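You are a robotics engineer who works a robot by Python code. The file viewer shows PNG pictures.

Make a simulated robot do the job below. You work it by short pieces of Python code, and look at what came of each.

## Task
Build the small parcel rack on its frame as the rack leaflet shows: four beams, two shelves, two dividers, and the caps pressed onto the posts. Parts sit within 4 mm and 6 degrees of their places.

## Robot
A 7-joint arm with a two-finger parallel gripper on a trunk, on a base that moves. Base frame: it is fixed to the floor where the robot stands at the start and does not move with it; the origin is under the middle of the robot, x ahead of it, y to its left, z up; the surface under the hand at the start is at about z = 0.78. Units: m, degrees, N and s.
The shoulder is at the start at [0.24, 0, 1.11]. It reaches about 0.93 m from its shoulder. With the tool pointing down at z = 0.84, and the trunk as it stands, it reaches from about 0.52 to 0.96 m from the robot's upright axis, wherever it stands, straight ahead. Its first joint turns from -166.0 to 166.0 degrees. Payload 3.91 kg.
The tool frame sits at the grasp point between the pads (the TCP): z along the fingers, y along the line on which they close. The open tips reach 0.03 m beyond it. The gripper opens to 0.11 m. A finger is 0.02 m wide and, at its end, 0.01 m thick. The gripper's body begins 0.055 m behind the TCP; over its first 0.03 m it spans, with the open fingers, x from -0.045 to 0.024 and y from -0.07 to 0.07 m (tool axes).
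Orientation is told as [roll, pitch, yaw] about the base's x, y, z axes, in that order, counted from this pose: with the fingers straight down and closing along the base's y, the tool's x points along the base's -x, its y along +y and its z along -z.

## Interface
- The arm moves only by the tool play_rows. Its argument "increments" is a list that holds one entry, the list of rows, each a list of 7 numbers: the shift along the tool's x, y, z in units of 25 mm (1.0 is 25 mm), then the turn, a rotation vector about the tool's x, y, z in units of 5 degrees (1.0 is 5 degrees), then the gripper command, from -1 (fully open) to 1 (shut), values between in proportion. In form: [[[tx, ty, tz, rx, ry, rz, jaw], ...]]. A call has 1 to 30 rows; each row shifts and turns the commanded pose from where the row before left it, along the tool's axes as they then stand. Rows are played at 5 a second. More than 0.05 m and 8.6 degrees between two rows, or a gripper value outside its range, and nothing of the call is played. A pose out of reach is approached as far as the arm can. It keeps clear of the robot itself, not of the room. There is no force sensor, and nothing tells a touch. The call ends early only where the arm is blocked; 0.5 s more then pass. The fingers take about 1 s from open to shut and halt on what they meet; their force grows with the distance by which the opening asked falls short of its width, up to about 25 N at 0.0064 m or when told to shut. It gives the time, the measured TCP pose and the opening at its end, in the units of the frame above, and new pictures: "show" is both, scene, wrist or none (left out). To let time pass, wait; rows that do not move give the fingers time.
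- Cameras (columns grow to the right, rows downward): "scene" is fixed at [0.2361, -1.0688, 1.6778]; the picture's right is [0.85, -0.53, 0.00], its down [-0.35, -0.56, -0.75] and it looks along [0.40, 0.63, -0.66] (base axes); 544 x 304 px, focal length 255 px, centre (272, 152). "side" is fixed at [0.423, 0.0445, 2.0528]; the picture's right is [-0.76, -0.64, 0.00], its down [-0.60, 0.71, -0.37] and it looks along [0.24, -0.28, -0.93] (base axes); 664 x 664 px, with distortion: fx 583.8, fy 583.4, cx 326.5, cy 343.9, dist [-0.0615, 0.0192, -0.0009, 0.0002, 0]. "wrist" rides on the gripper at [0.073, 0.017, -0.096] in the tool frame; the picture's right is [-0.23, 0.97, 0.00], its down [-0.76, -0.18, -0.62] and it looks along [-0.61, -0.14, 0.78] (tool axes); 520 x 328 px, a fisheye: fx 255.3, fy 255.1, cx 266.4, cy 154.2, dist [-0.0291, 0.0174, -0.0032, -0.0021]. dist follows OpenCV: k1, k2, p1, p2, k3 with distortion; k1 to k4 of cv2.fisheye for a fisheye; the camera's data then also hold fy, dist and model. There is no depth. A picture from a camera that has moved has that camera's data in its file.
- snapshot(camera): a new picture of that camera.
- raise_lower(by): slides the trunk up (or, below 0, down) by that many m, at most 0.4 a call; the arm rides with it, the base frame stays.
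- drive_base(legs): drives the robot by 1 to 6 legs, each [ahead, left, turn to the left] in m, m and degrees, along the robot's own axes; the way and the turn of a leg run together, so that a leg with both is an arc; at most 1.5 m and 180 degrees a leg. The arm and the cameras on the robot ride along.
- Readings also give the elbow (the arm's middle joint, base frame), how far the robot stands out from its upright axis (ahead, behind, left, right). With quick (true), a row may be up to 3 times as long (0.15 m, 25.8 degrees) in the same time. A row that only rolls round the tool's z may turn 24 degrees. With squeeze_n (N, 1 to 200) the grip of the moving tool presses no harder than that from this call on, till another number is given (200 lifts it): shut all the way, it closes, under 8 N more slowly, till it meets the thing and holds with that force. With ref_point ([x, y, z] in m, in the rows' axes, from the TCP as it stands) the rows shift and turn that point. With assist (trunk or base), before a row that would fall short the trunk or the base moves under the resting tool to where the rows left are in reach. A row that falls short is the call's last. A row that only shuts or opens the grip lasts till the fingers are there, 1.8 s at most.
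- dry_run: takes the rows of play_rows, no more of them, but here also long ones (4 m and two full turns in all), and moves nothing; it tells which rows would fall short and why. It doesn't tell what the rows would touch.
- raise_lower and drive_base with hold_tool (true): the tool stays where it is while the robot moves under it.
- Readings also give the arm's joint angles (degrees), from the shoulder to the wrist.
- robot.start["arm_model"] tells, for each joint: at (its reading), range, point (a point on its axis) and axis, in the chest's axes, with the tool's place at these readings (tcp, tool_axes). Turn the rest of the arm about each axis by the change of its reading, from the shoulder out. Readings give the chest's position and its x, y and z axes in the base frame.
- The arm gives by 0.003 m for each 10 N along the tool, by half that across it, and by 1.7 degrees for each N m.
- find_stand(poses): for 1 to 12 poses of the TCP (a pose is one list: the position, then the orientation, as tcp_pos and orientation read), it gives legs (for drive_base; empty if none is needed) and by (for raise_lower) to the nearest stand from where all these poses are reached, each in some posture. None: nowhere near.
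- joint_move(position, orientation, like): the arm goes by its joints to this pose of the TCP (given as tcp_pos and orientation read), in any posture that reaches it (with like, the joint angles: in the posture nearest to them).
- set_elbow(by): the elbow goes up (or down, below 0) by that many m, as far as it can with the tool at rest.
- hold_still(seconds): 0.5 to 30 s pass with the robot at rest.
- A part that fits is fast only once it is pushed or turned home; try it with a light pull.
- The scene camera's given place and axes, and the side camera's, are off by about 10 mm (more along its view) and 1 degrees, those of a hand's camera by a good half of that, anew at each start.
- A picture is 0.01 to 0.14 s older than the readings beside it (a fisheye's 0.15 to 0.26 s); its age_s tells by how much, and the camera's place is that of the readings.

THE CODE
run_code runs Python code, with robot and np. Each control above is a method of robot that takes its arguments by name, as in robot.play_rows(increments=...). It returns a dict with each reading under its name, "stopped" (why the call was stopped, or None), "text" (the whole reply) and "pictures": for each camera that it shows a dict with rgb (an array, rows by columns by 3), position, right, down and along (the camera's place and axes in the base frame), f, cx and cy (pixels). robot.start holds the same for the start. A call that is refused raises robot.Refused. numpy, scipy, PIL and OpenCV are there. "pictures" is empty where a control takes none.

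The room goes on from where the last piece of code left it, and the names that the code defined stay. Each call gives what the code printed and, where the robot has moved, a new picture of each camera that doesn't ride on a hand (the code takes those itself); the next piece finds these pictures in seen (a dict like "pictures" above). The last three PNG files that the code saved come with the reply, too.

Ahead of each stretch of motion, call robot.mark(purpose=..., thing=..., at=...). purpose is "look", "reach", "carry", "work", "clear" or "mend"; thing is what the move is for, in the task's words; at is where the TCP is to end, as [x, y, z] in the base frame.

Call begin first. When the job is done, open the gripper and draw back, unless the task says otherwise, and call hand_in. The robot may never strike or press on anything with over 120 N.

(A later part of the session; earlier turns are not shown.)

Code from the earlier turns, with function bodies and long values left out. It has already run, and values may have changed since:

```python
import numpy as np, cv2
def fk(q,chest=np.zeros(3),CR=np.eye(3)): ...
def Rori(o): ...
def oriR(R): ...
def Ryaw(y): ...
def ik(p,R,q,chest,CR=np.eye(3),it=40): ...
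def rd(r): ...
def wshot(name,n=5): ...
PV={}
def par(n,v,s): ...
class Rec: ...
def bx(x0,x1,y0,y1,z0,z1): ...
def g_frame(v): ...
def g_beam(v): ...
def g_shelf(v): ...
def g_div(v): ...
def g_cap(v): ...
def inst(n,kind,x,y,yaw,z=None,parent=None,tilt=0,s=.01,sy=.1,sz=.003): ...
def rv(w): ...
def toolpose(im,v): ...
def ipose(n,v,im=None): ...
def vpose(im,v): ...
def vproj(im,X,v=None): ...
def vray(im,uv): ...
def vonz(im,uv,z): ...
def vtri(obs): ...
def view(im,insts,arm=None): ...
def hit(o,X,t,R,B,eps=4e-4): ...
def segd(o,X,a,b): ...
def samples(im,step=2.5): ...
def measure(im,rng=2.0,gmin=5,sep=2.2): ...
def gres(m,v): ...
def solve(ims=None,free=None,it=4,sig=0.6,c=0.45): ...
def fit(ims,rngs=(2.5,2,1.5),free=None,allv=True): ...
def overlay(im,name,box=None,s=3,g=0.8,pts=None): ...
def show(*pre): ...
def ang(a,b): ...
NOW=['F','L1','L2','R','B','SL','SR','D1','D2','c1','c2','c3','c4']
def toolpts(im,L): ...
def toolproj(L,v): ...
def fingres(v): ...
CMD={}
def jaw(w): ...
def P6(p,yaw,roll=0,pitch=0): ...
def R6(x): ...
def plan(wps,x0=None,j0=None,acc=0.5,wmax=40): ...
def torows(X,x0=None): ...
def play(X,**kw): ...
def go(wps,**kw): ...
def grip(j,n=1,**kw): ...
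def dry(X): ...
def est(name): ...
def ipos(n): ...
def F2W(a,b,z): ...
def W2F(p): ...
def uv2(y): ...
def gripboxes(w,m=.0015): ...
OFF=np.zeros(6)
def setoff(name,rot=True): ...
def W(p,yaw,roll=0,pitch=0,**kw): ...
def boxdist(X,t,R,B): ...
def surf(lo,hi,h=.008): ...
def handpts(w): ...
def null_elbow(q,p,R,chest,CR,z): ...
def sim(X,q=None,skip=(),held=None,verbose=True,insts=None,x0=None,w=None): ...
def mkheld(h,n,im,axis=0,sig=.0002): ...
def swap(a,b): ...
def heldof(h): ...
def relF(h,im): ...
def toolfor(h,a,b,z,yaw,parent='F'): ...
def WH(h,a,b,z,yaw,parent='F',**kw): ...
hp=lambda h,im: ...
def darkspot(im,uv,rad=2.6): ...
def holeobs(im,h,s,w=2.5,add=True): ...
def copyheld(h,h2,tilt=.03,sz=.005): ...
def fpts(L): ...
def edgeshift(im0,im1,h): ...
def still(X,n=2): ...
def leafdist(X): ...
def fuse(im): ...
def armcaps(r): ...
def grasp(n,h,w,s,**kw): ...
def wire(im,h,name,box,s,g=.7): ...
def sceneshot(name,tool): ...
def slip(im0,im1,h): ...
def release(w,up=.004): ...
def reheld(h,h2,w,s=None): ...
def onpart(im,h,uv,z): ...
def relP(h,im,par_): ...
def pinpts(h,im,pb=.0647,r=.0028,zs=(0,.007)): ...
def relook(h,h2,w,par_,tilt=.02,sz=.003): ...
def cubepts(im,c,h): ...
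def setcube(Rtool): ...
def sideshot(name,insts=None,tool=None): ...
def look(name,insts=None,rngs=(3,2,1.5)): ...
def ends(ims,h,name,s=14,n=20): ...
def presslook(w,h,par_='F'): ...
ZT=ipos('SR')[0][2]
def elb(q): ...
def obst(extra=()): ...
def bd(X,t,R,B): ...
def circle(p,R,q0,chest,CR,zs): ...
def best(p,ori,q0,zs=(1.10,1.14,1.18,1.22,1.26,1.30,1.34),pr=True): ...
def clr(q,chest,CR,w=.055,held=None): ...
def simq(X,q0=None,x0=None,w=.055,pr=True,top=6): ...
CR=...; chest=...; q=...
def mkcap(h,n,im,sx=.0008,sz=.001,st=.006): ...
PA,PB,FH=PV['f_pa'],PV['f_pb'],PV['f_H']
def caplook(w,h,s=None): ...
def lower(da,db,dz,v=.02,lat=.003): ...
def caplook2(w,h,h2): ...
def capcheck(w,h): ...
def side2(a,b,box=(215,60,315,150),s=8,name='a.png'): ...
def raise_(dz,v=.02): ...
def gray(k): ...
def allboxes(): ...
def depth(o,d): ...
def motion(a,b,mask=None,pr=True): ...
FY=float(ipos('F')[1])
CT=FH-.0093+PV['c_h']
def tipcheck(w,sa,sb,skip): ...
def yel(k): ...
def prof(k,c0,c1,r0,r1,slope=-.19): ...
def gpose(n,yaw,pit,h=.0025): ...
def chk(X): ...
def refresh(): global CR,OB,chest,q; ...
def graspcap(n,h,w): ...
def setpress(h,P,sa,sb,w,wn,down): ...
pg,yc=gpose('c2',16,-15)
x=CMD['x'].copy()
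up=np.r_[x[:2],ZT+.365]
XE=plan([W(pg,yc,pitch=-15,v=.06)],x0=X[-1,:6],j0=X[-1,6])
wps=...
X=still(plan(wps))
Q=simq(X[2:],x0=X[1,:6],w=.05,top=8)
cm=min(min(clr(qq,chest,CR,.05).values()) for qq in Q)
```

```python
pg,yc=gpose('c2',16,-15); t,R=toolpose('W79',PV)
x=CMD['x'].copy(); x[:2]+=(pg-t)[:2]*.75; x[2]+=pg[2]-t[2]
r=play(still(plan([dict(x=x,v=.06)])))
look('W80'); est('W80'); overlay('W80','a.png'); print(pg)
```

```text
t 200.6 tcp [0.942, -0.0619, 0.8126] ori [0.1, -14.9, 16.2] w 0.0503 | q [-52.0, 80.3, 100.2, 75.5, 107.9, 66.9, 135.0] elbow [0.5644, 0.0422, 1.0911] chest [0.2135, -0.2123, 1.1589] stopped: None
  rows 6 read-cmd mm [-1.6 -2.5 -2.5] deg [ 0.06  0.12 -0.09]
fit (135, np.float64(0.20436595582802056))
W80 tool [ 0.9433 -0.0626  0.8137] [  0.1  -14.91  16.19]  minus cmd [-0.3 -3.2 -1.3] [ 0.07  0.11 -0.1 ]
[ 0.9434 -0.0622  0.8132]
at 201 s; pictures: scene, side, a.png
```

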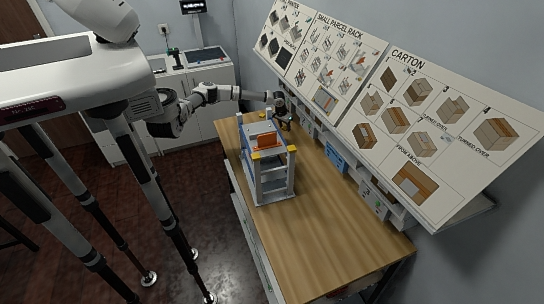

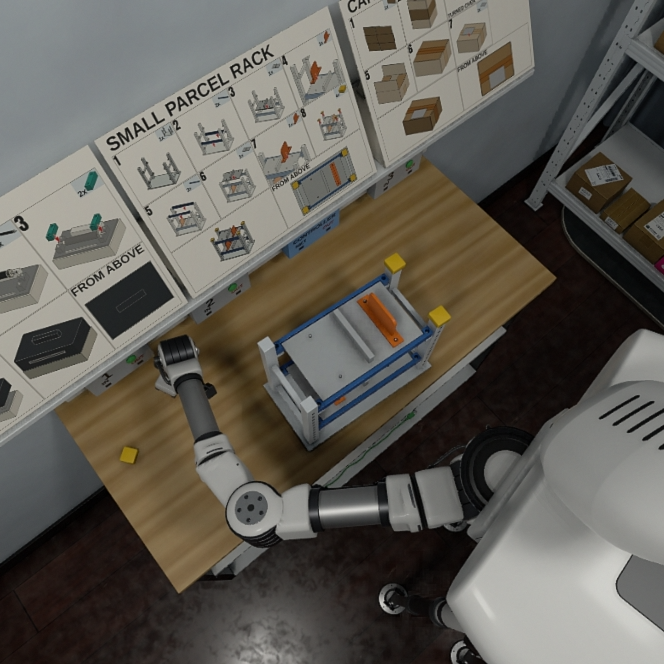

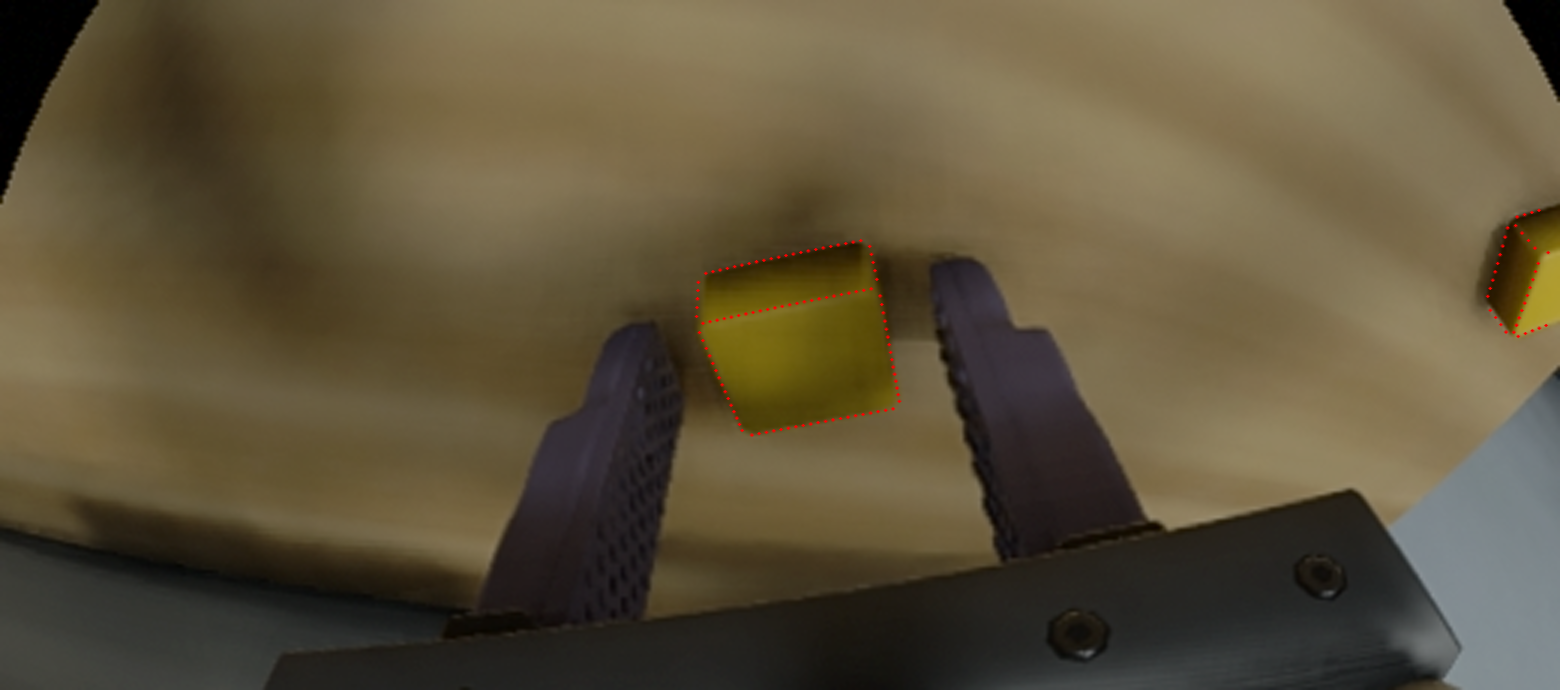

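```python
r=graspcap('c2','K3','W81')
OFF[:]=[.0007,-.0015,-.002,0,0,0]
x=CMD['x'].copy(); x1=x.copy(); x1[2]+=.025; pit=x[4]
tgt=toolfor('K3',PA,PB,FH+.006,0)-OFF; print(tgt)
hi=toolfor('K3',PA,PB,FH+.028,0)-OFF
mid=toolfor('K3',PA-.005,PB+.075,FH+.028,8)-OFF
wps=[dict(x=x1,v=.1,r=.015),W(F2W(.10,.305,.08),x[5]-4,pitch=pit,v=.2,r=.04),dict(x=mid,v=.24,r=.04),dict(x=hi,v=.14,r=.015),dict(x=tgt,v=.05)]
XC=still(plan(wps)); chk(XC); print(XC.round(3)); Q=simq(XC,w=.031,top=8); print(Q.max(0).round()); o=sim(XC,held=heldof('K3')); dry(XC)
```

```text
t 201.8 tcp [0.9421, -0.0619, 0.8126] ori [0.1, -14.9, 16.2] w 0.0307 | q [-52.0, 80.3, 100.2, 75.5, 107.9, 66.9, 135.0] elbow [0.5622, 0.0425, 1.0914] chest [0.2135, -0.2123, 1.1589] stopped: None
  rows 1 read-cmd mm [-1.5 -2.5 -2.5] deg [ 0.06  0.12 -0.09]
fit (36, np.float64(0.19869486507065112))
cap was off the closing line by 0.1 mm
fit (104, np.float64(0.20072534923937824))
K3.x=-1.64(0.27) K3.y=0.06(0.16) K3.yaw=0.01(0.30) K3.z=-34.33(0.48) K3.rx=0.00(0.22) K3.ry=14.90(0.30)
W81 tool [ 0.9432 -0.0624  0.8133] [  0.1  -14.91  16.19]  minus cmd [-0.4 -3.1 -1.8] [ 0.07  0.11 -0.1 ]
[  0.7544  -0.1889   1.0953  -0.0005 -14.8988 -14.9324]
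rows 17 max step 0.046 m 3.7 deg
[[  0.944  -0.059   0.824   0.    -15.     16.312   1.   ]
 [  0.931  -0.058   0.843   0.    -15.     15.856   1.   ]
 [  0.894  -0.055   0.85    0.    -15.     14.555   1.   ]
 [  0.857  -0.051   0.858  -0.    -15.     13.154   1.   ]
 [  0.826  -0.055   0.885  -0.    -14.991  10.593   1.   ]
 [  0.815  -0.066   0.928  -0.    -14.974   7.354   1.   ]
 [  0.804  -0.077   0.971  -0.    -14.957   4.1     1.   ]
 [  0.794  -0.089   1.014  -0.    -14.94    0.847   1.   ]
 [  0.783  -0.1     1.057  -0.    -14.923  -2.407   1.   ]
 [  0.773  -0.114   1.098  -0.    -14.907  -5.769   1.   ]
 [  0.764  -0.14    1.116  -0.001 -14.899  -9.517   1.   ]
 [  0.759  -0.167   1.117  -0.001 -14.899 -12.49    1.   ]
 [  0.755  -0.187   1.113  -0.001 -14.899 -14.735   1.   ]
 [  0.754  -0.189   1.102  -0.001 -14.899 -14.932   1.   ]
 [  0.754  -0.189   1.095  -0.001 -14.899 -14.932   1.   ]
 [  0.754  -0.189   1.095  -0.001 -14.899 -14.932   1.   ]
 [  0.754  -0.189   1.095  -0.001 -14.899 -14.932   1.   ]]
n 17 q end [-69 102  75 121  81  84 139] elbow z 1.245 [('fing-rack', 8, 14), ('body-rack', 27, 7), ('body-leaf', 42, 0), ('wrist-leaf', 45, 2), ('fore-leaf', 49, 1), ('fing-leaf', 52, 0), ('wrist-rack', 55, 6), ('cam-rack', 64, 7)]
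[-52. 103. 101. 121. 108.  86. 142.]
sim rows 17 ik err 0.0000 q end [-68.61 102.42  75.39 121.34  81.44  84.34 139.3    1.25] min [-74.5  80.9  73.1  75.7  79.4  67.5 130.6   1.1] max [-52.1 103.5 100.6 121.3 108.4  86.5 141.8   1.3]
  near: held-F 6@14, fing-F 8@14, body-F 28@7
dry: every row is in reach
at 202 s; pictures: scene, side, a.png
```

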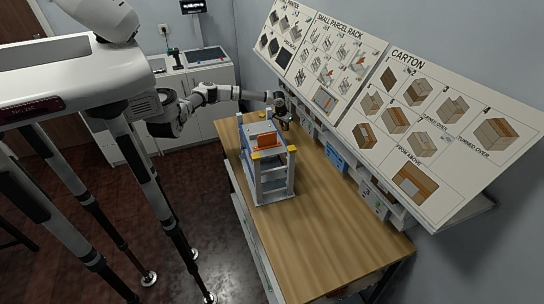

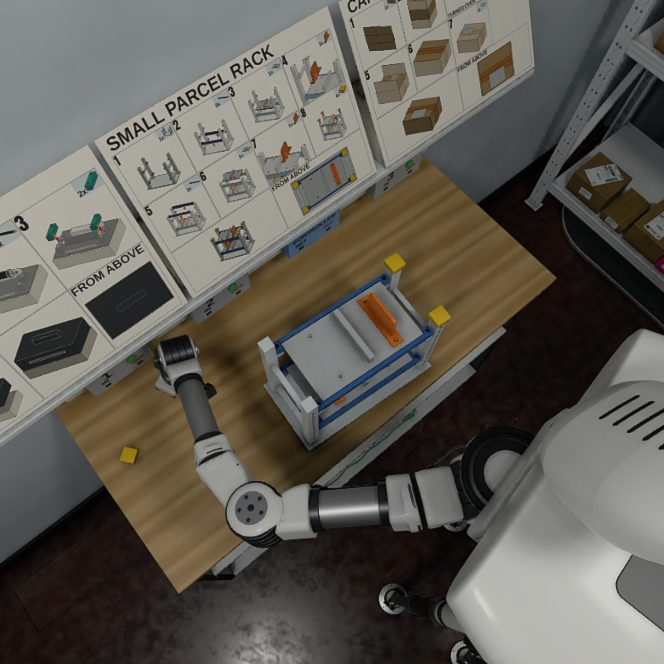

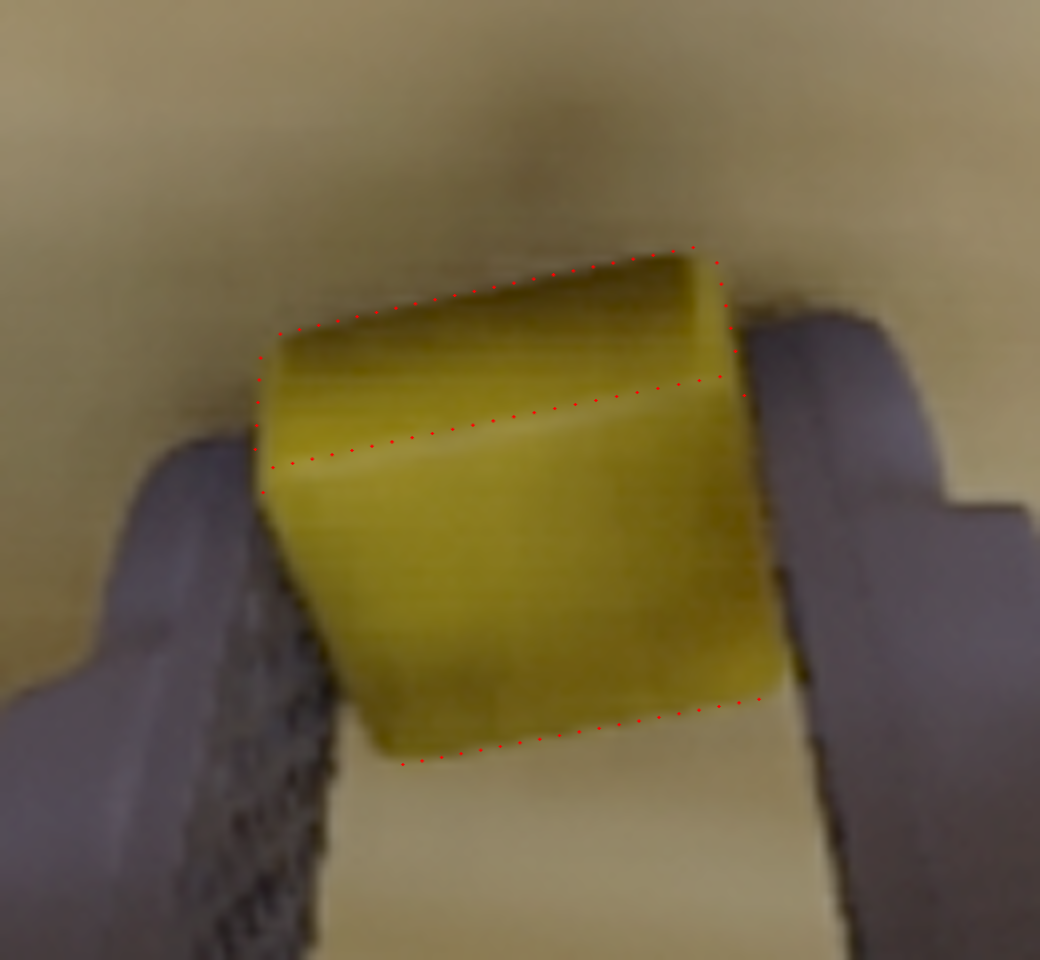

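```python
wps[1]=W(F2W(.10,.315,.08),x[5]-4,pitch=pit,v=.2,r=.04); wps[2]=dict(x=toolfor('K3',PA-.005,PB+.092,FH+.028,8)-OFF,v=.24,r=.04)
XC=still(plan(wps)); chk(XC); Q=simq(XC,w=.031,top=5)
robot.mark(purpose='carry',thing='cap',at=[float(v) for v in toolfor('K3',PA,PB,FH-.009,0)[:3]])
r=play(XC); refresh()
caplook('W82','K3','S44')
overlay('W82','a.png'); overlay('W82','b.png',(200,30,330,160),9,.7)
```

```text
rows 17 max step 0.047 m 3.6 deg
n 17 q end [-69 103  76 121  81  84 139] elbow z 1.248 [('fing-rack', 8, 14), ('body-leaf', 42, 0), ('body-rack', 42, 7), ('wrist-leaf', 46, 2), ('fore-leaf', 49, 1)]
t 205.3 tcp [0.755, -0.19, 1.0948] ori [-0.2, -14.8, -14.8] w 0.0307 | q [-68.7, 103.0, 74.7, 120.8, 80.4, 84.6, 139.5] elbow [0.4716, 0.0948, 1.2432] chest [0.2127, -0.2133, 1.154] stopped: None
  rows 17 read-cmd mm [ 0.6 -1.1 -0.5] deg [-0.16  0.14  0.08]
fit (536, np.float64(0.187319721129682))
fit (610, np.float64(0.18882813807174537))
fit (64351, np.float64(0.1415389379854144))
W82 tool [ 0.7549 -0.191   1.0959] [ -0.18 -14.85 -14.76]  minus cmd [ 0.4 -2.   0.6] [-0.15  0.09  0.12]
K3.x=-1.45(0.24) K3.y=0.08(0.14) K3.yaw=0.01(0.25) K3.z=-34.58(0.45) K3.rx=-0.00(0.22) K3.ry=14.79(0.26)
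K3 in frame: centre [ 70.14 149.19 282.19] yaw,pitch,roll [ 0.12 -0.06 -0.18]
  off post (a,b,z) mm [ 0.11 -0.74  8.35]
at 205 s; pictures: scene, side, a.png, b.png
```

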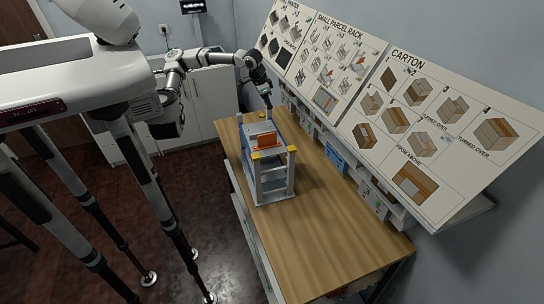

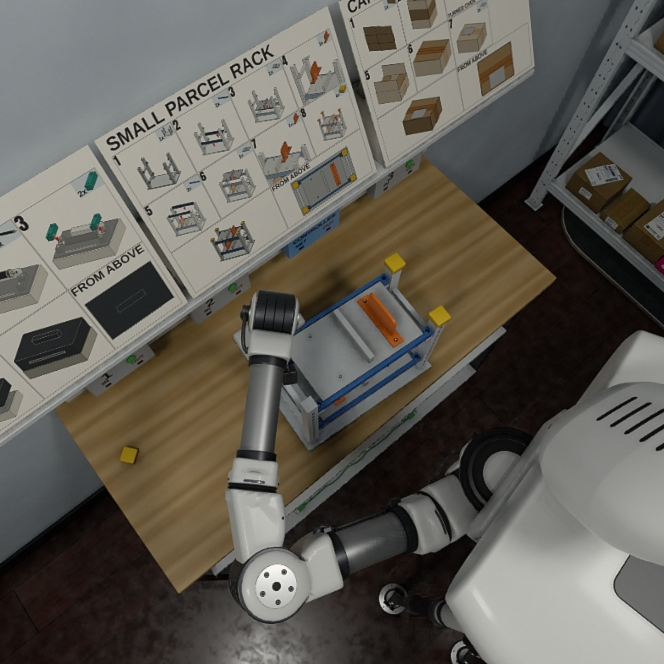

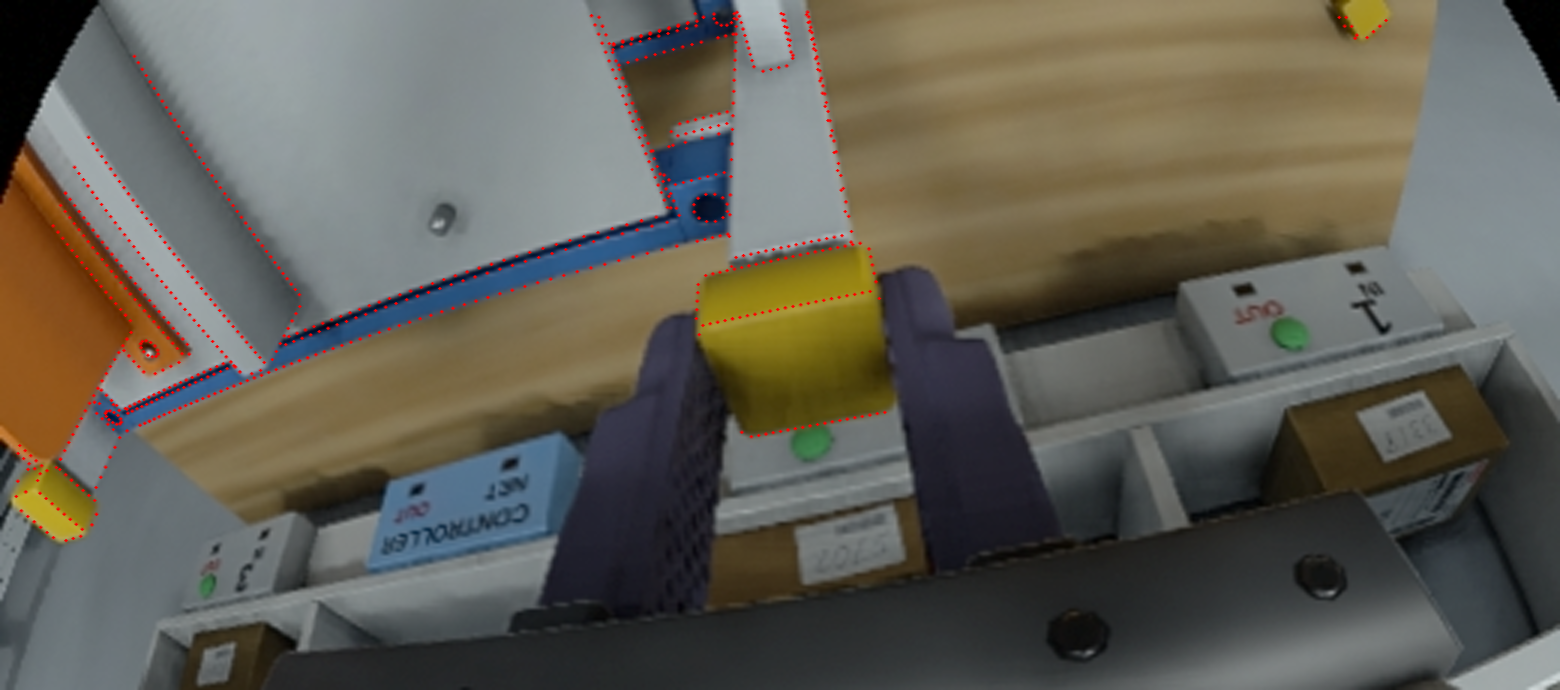

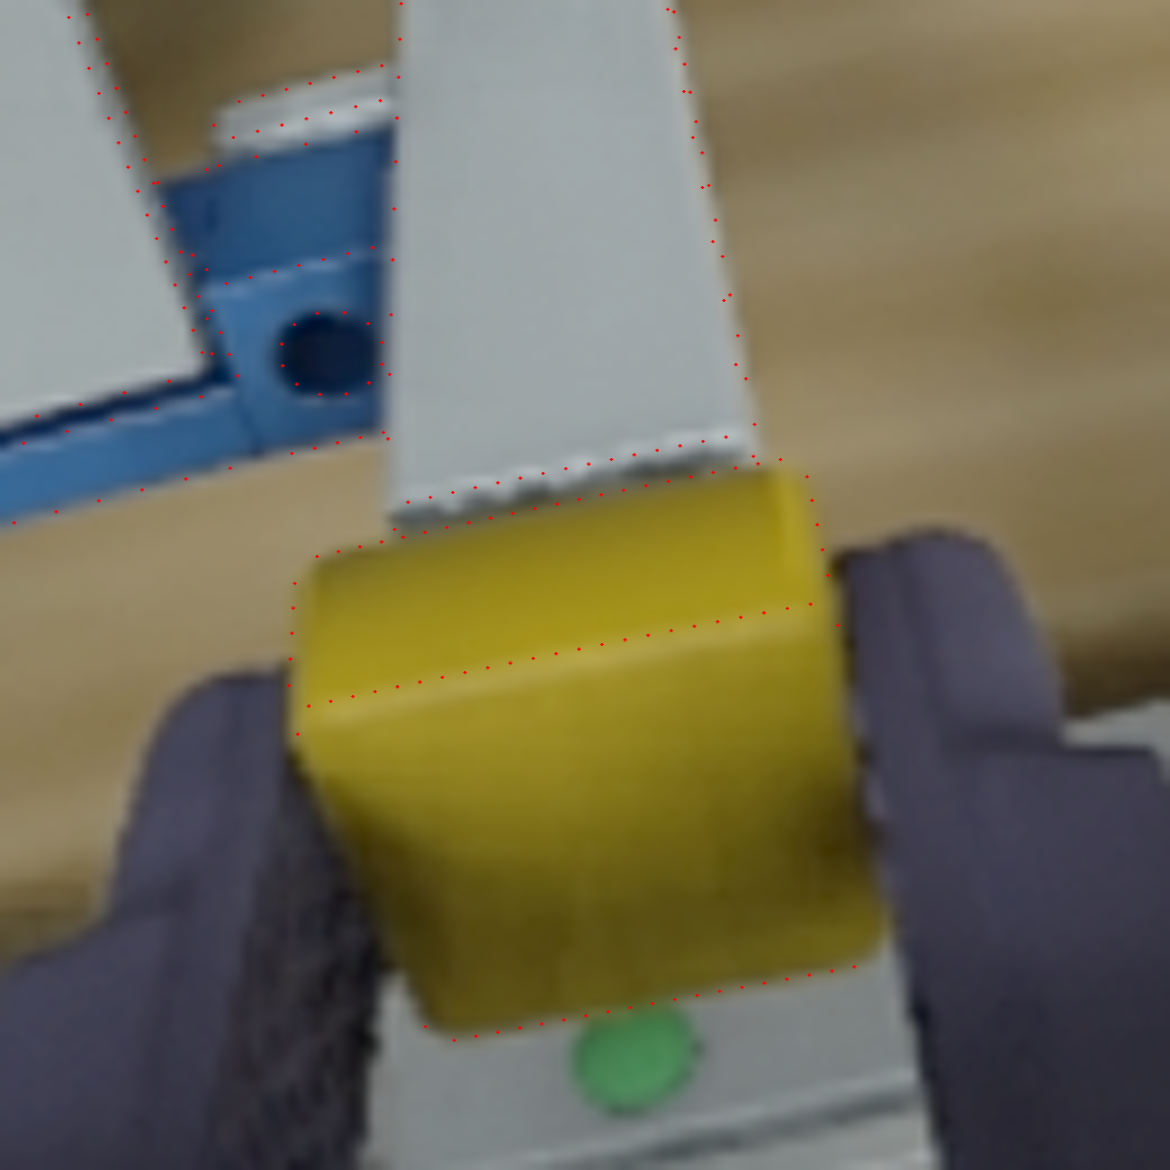

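```python
r=play(lower(-.0001,.0006,.0083+.007))
capcheck('W83','K3'); side2('W82','W83',box=(195,50,335,160),s=6)
```

```text
t 206.6 tcp [0.7548, -0.1881, 1.0788] ori [-0.2, -14.8, -14.8] w 0.0307 | q [-69.0, 101.8, 76.6, 121.9, 82.4, 83.4, 139.2] elbow [0.4726, 0.102, 1.2336] chest [0.2127, -0.2133, 1.154] stopped: None
  rows 6 read-cmd mm [ 0.3  0.2 -1.2] deg [-0.16  0.14  0.08]
fit (579, np.float64(0.1878073335906722))
W83 tool [ 0.7549 -0.1893  1.0786] [ -0.16 -14.81 -14.83]  minus cmd [ 0.5 -1.  -1.5] [-0.12  0.13  0.06]
K3 in frame: centre [ 69.76 150.82 264.85] yaw,pitch,roll [ 0.06 -0.02 -0.16]
  off post if no slip (a,b,z) mm [-0.27  0.88 -8.99]
at 207 s; pictures: scene, side, a.png
```

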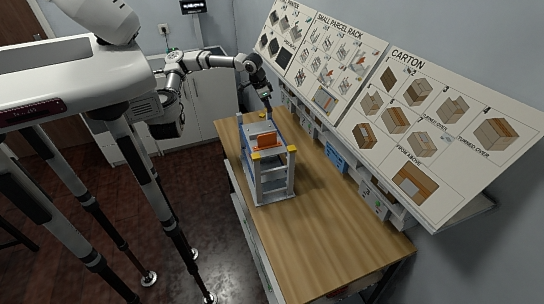

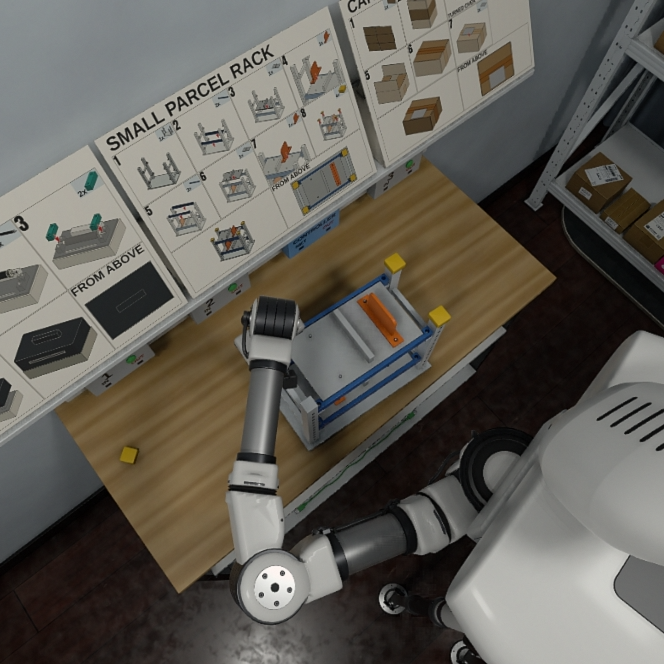

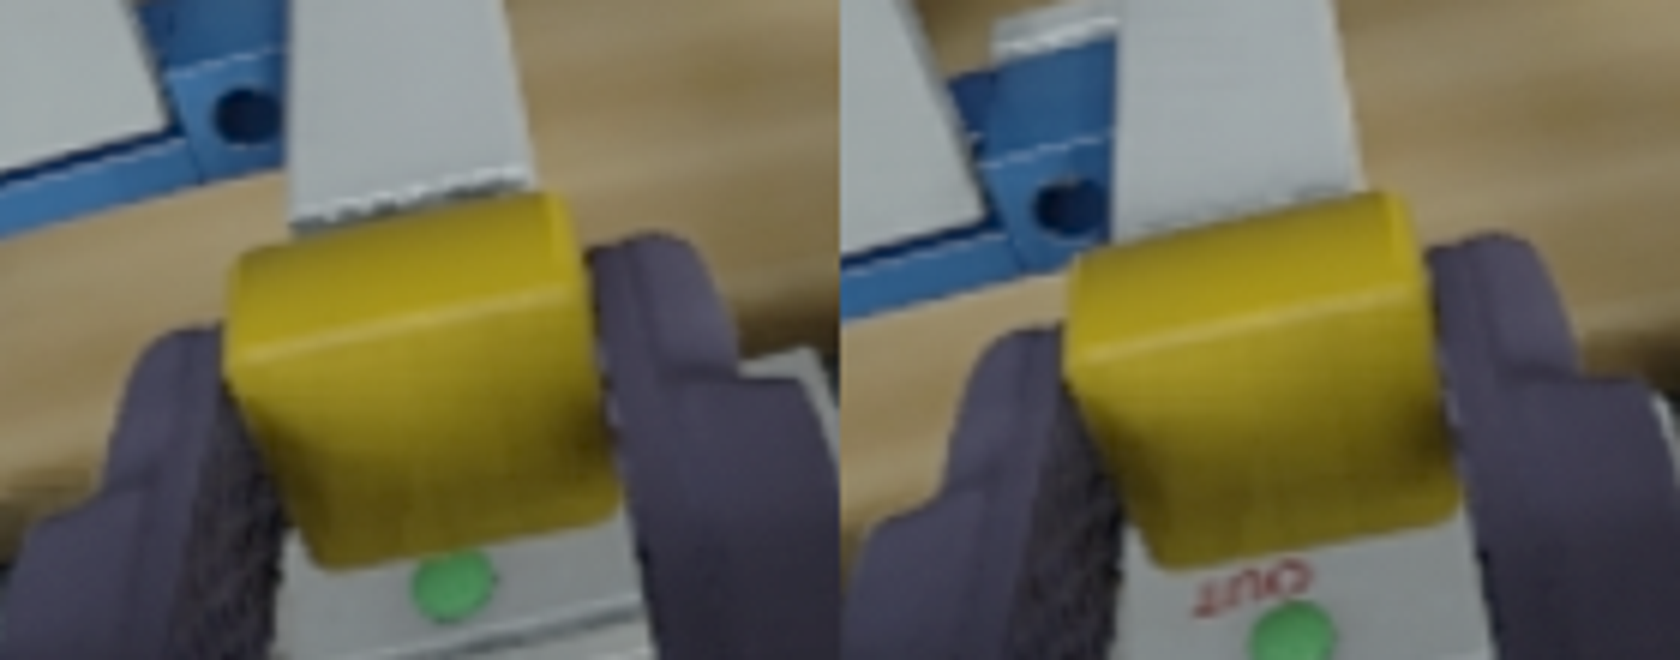

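```python
r=setpress('K3','P3',1,1,'W83','W84',.0005)
print({k:int(v*1000) for k,v in sorted(clr(q,chest,CR,.0).items(),key=lambda kv:kv[1])[:4]})
fit(['W84'],(2,1.5),free=lambda k:k.startswith('P3.'),allv=False); show('P3.')
```

```text
t 207.7 tcp [0.7545, -0.1887, 1.076] ori [-0.2, -14.8, -14.8] w 0.0419 | q [-69.0, 101.7, 76.7, 122.0, 82.6, 83.3, 139.2] elbow [0.4726, 0.102, 1.2336] chest [0.2127, -0.2133, 1.154] stopped: None
  rows 3 read-cmd mm [ 0.  -0.4 -3.5] deg [-0.16  0.14  0.08]
rows 15 max step 0.010 m 5.8 deg
t 211.6 tcp [0.7609, -0.1918, 1.0896] ori [0.0, -0.3, -15.1] w 0.0 | q [-60.6, 105.0, 80.1, 110.3, 72.6, 93.6, 143.2] elbow [0.5161, 0.0694, 1.2564] chest [0.2124, -0.2131, 1.1601] stopped: None
  rows 15 read-cmd mm [-0.7 -0.6 14.1] deg [-0.08 -0.29 -0.17]
fit (680, np.float64(0.16057364820880315))
W84 tool [ 0.7614 -0.1924  1.0905] [  0.07  -0.31 -15.22]  minus cmd [-0.3 -1.1 15. ] [-0.01 -0.31 -0.28]
tips off nominal cap top mm [-0.48 -0.31  2.62]
{'fing-rack': 1, 'body-leaf': 41, 'wrist-leaf': 51, 'fing-leaf': 75}
fit (66, np.float64(0.13198118864866773))
P3.x=68.88(0.28) P3.y=150.67(0.18) P3.yaw=0.13(0.46) P3.z=266.06(0.72) P3.rx=-0.11(0.55) P3.ry=0.09(0.42)
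at 212 s; pictures: scene, side, a.png, b.png
```

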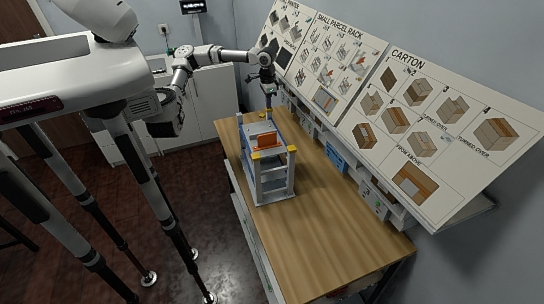

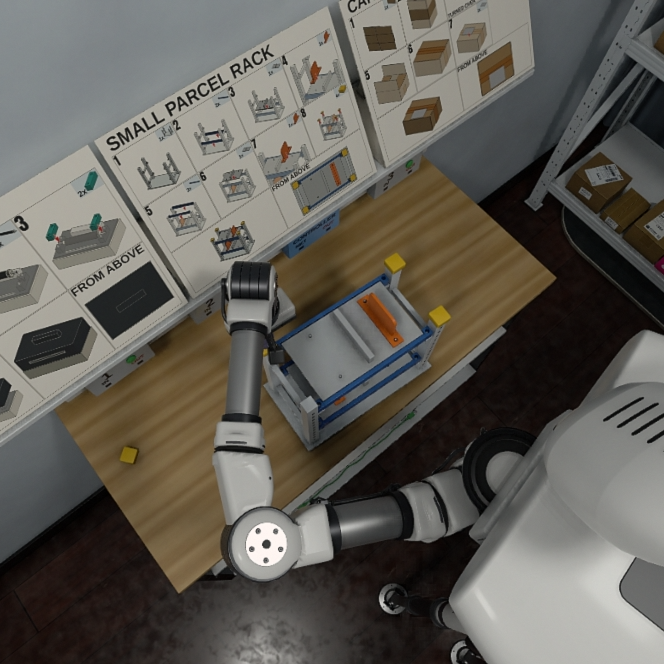

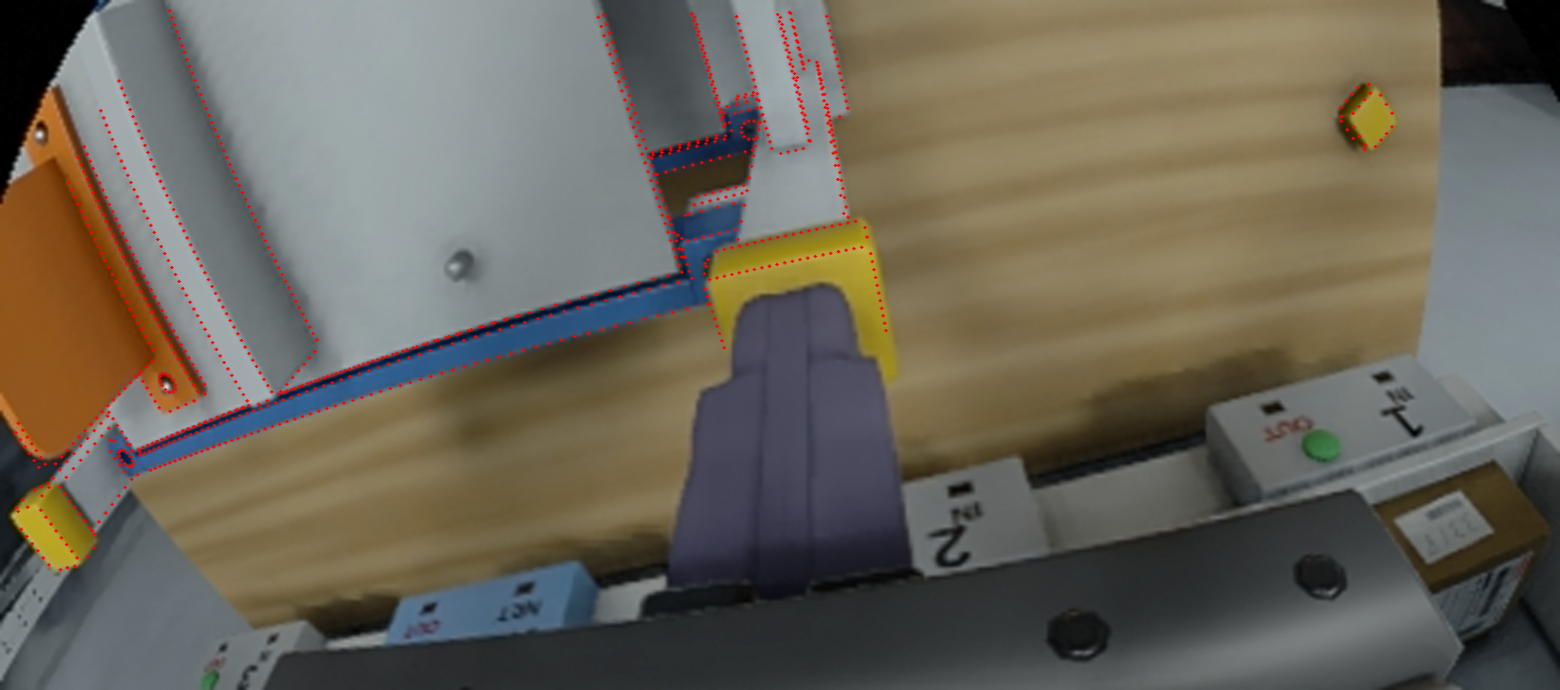

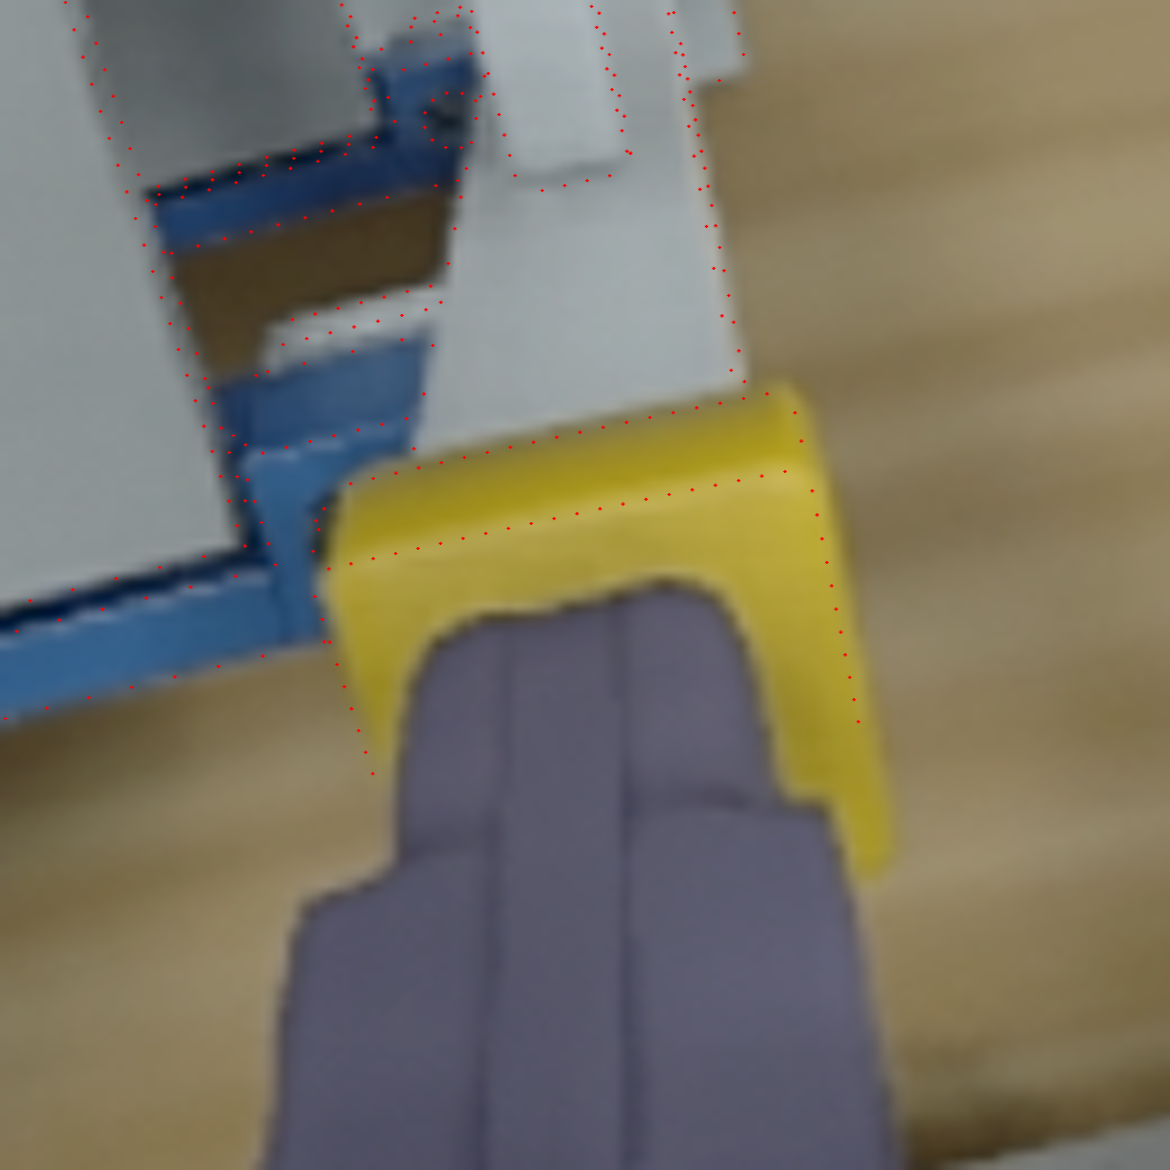

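```python
x=CMD['x'].copy(); x[2]+=.017+.012
robot.mark(purpose='clear',thing='cap',at=[float(v) for v in x[:3]])
r=play(still(plan([dict(x=x,v=.08)])))
look('W85',[k for k in NOW if k!='P3']); est('W85')
inst('P3b','cap',PA,PB,0,z=.2652,parent='F',tilt=.005,s=.001,sy=.02,sz=.0004); swap('P3','P3b'); view('W85',NOW)
fit(['W85'],(3,2,1.5),free=lambda k:k.startswith('P3b.'),allv=False); show('P3.','P3b.')
overlay('W85','a.png',(200,30,330,160),9,.7)
```

```text
t 212.7 tcp [0.7632, -0.1925, 1.1061] ori [-0.2, 0.1, -15.3] w 0.0 | q [-60.6, 106.0, 78.6, 109.2, 70.9, 95.1, 143.8] elbow [0.5155, 0.0691, 1.2656] chest [0.2135, -0.2128, 1.1587] stopped: None
  rows 5 read-cmd mm [ 1.6 -1.3  1.6] deg [-0.17  0.15 -0.37]
fit (650, np.float64(0.1769961659499248))
W85 tool [ 0.7629 -0.192   1.1047] [ -0.1    0.06 -15.28]  minus cmd [ 1.2 -0.7  0.2] [-0.08  0.09 -0.35]
fit (67, np.float64(0.1660585247891389))
P3.x=68.88(0.28) P3.y=150.67(0.18) P3.yaw=0.13(0.46) P3.z=266.06(0.72) P3.rx=-0.11(0.55) P3.ry=0.09(0.42)
P3b.x=69.30(0.15) P3b.y=150.63(0.12) P3b.yaw=0.17(0.43) P3b.z=265.27(0.36) P3b.rx=-0.03(0.28) P3b.ry=0.07(0.26)
at 213 s; pictures: scene, side, a.png
```

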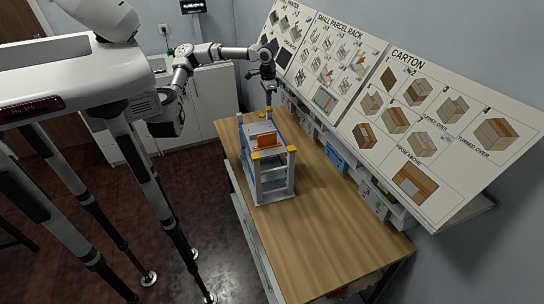

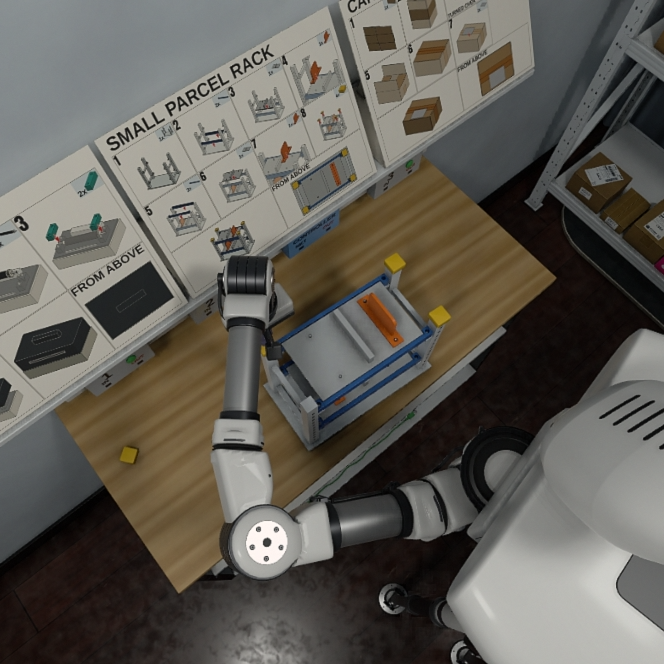

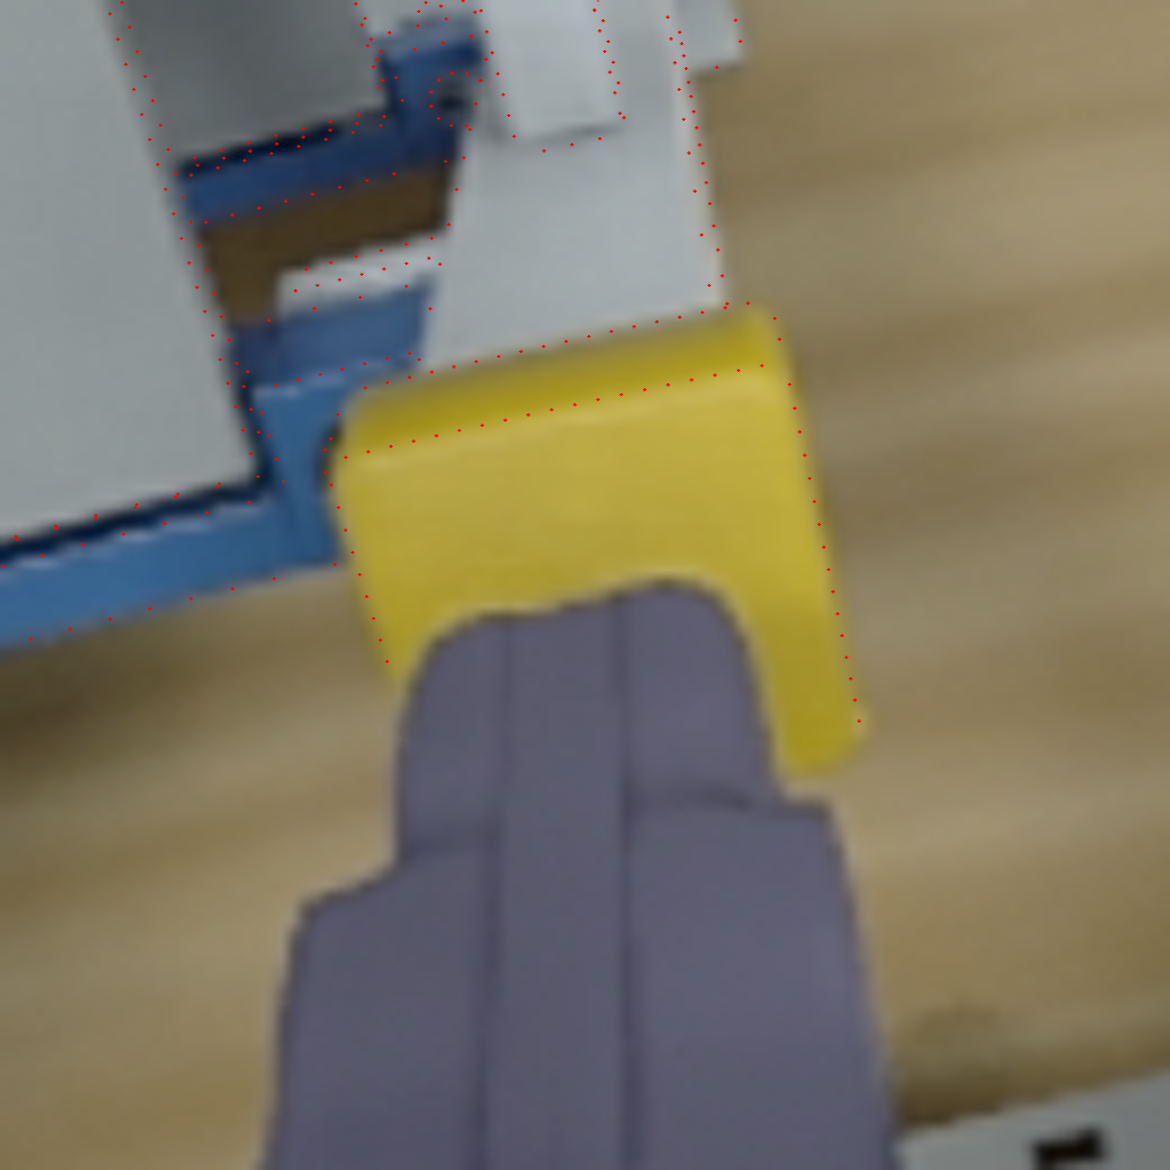

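```python
refresh()
OFF[:]=[-.0003,-.0025,-.0015,0,0,0]
for PIT in (-10,):
    pg,yc=gpose('c1',28,PIT); print(pg,yc)
    x=CMD['x'].copy()
    wps=[W(F2W(.06,.27,.335),2,pitch=-3,v=.2,r=.05,j=.6),W(F2W(.06,.44,.10),yc-3,pitch=PIT,v=.24,r=.05,j=jaw(.05)),W(pg+[0,0,.03],yc,pitch=PIT,v=.15)]
    X=still(plan(wps)); chk(X); print(X.round(3)); Q=simq(X,w=.05,top=8); print(Q.min(0).round(),Q.max(0).round())
    XE=plan([W(pg,yc,pitch=PIT,v=.06)],x0=X[-1,:6],j0=X[-1,6]); Q2=simq(XE,q0=Q[-1],x0=X[-1,:6],w=.05)
    XF=plan([W(F2W(.03,.42,.12),15,pitch=PIT,v=.24,r=.05),W(F2W(-.075,.25,.335),-8,pitch=PIT,v=.24,r=.04),W(F2W(-.075,.15,.305),FY,pitch=PIT,v=.2)],x0=XE[-1,:6],j0=1)
    Q3=simq(XF,q0=Q2[-1],x0=XE[-1,:6],w=.031); print(Q3.min(0).round(),Q3.max(0).round())
dry(np.vstack([X,XE]))
```

```text
[0.9005 0.1302 0.8131] 28.189425540631163
rows 16 max step 0.046 m 5.6 deg
[[  0.763  -0.182   1.105   0.     -0.229 -13.642   0.97 ]
 [  0.768  -0.155   1.108   0.     -0.914  -9.774   0.878]
 [  0.775  -0.117   1.112   0.     -1.859  -4.444   0.752]
 [  0.783  -0.078   1.106   0.     -2.947   1.052   0.624]
 [  0.791  -0.045   1.078   0.     -4.131   5.743   0.518]
 [  0.798  -0.018   1.041   0.     -5.252   9.46    0.436]
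 [  0.805   0.008   1.003   0.     -6.372  13.171   0.355]
 [  0.812   0.034   0.966   0.     -7.492  16.881   0.273]
 [  0.819   0.061   0.928   0.     -8.612  20.592   0.192]
 [  0.83    0.085   0.895   0.     -9.528  23.84    0.125]
 [  0.849   0.104   0.872   0.     -9.94   25.9     0.095]
 [  0.872   0.117   0.859   0.    -10.     27.019   0.091]
 [  0.893   0.129   0.848   0.    -10.     27.881   0.091]
 [  0.901   0.133   0.845   0.    -10.     28.189   0.091]
 [  0.901   0.133   0.845   0.    -10.     28.189   0.091]
 [  0.901   0.133   0.845   0.    -10.     28.189   0.091]]
n 16 q end [-62  83  98  62  97  71 150] elbow z 1.112 [('fing-rack', 15, 0), ('body-leaf', 41, 4), ('wrist-leaf', 46, 5), ('fore-leaf', 52, 12), ('fing-leaf', 67, 4), ('body-rack', 96, 4), ('body-table', 113, 13), ('wrist-rack', 117, 0)]
[-76.  83.  78.  62.  71.  71. 140.] [-62. 106.  99. 109.  98.  95. 150.]
n 4 q end [-61  81 100  59  98  68 150] elbow z 1.097 [('wrist-leaf', 56, 0), ('fore-leaf', 58, 0), ('body-table', 83, 3), ('cam-table', 99, 3), ('body-leaf', 105, 1), ('fing-leaf', 120, 1)]
n 14 q end [-89 106  69 140  71  83 140] elbow z 1.268 [('fing-rack', 2, 12), ('wrist-leaf', 70, 1), ('fore-leaf', 71, 1), ('body-rack', 84, 13), ('body-table', 89, 0), ('wrist-rack', 102, 13)]
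[-96.  82.  69.  63.  70.  69. 140.] [-63. 106. 100. 140.  99.  87. 151.]
dry: every row is in reach
at 213 s; pictures: scene, side
```

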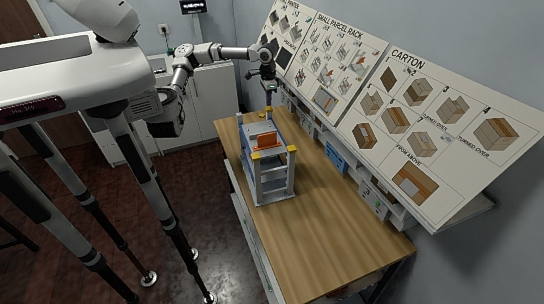

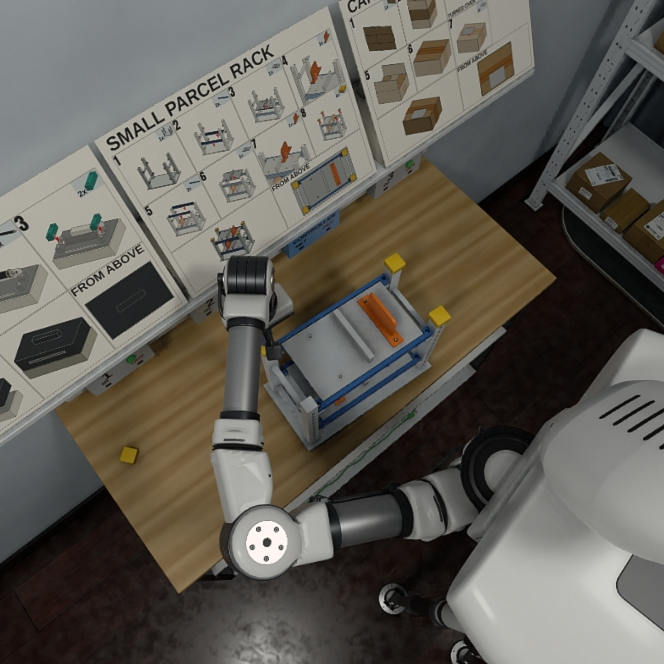

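```python
robot.mark(purpose='reach',thing='cap',at=[float(v) for v in pg])
r=play(X); refresh()
look('W86'); sideshot('S45',tool='W86'); fit(['W86','S45'],(2.5,2,1.5)); est('W86'); show('c1.','P3b.','F.')
overlay('W86','a.png'); overlay('S45','b.png',(200,220,480,480),4)
print(gpose('c1',28,PIT))
```

```text
t 216.1 tcp [0.9016, 0.1317, 0.8399] ori [0.0, -9.7, 28.0] w 0.0501 | q [-61.3, 83.2, 98.8, 60.4, 96.6, 70.6, 150.5] elbow [0.5178, 0.0842, 1.1119] chest [0.2133, -0.2128, 1.1588] stopped: None
  rows 16 read-cmd mm [ 0.8 -1.  -4.7] deg [-0.14  0.26 -0.19]
fit (106, np.float64(0.18341605645360604))
fit (67291, np.float64(0.14175988326429734))
W86 tool [0.9012 0.1318 0.8404] [ 0.04 -9.69 27.98]  minus cmd [ 0.4 -0.9 -4.3] [-0.11  0.3  -0.2 ]
c1.x=904.39(0.21) c1.y=132.29(0.20) c1.yaw=-152.16(0.30)
P3b.x=69.26(0.19) P3b.y=150.65(0.16) P3b.yaw=0.20(0.42) P3b.z=265.26(0.36) P3b.rx=-0.03(0.28) P3b.ry=0.06(0.26)
F.x=655.88(0.11) F.y=-318.99(0.10) F.yaw=-14.92(0.02)
(array([0.9005, 0.1302, 0.8131]), 27.839214013790354)
at 216 s; pictures: scene, side, a.png, b.png
```

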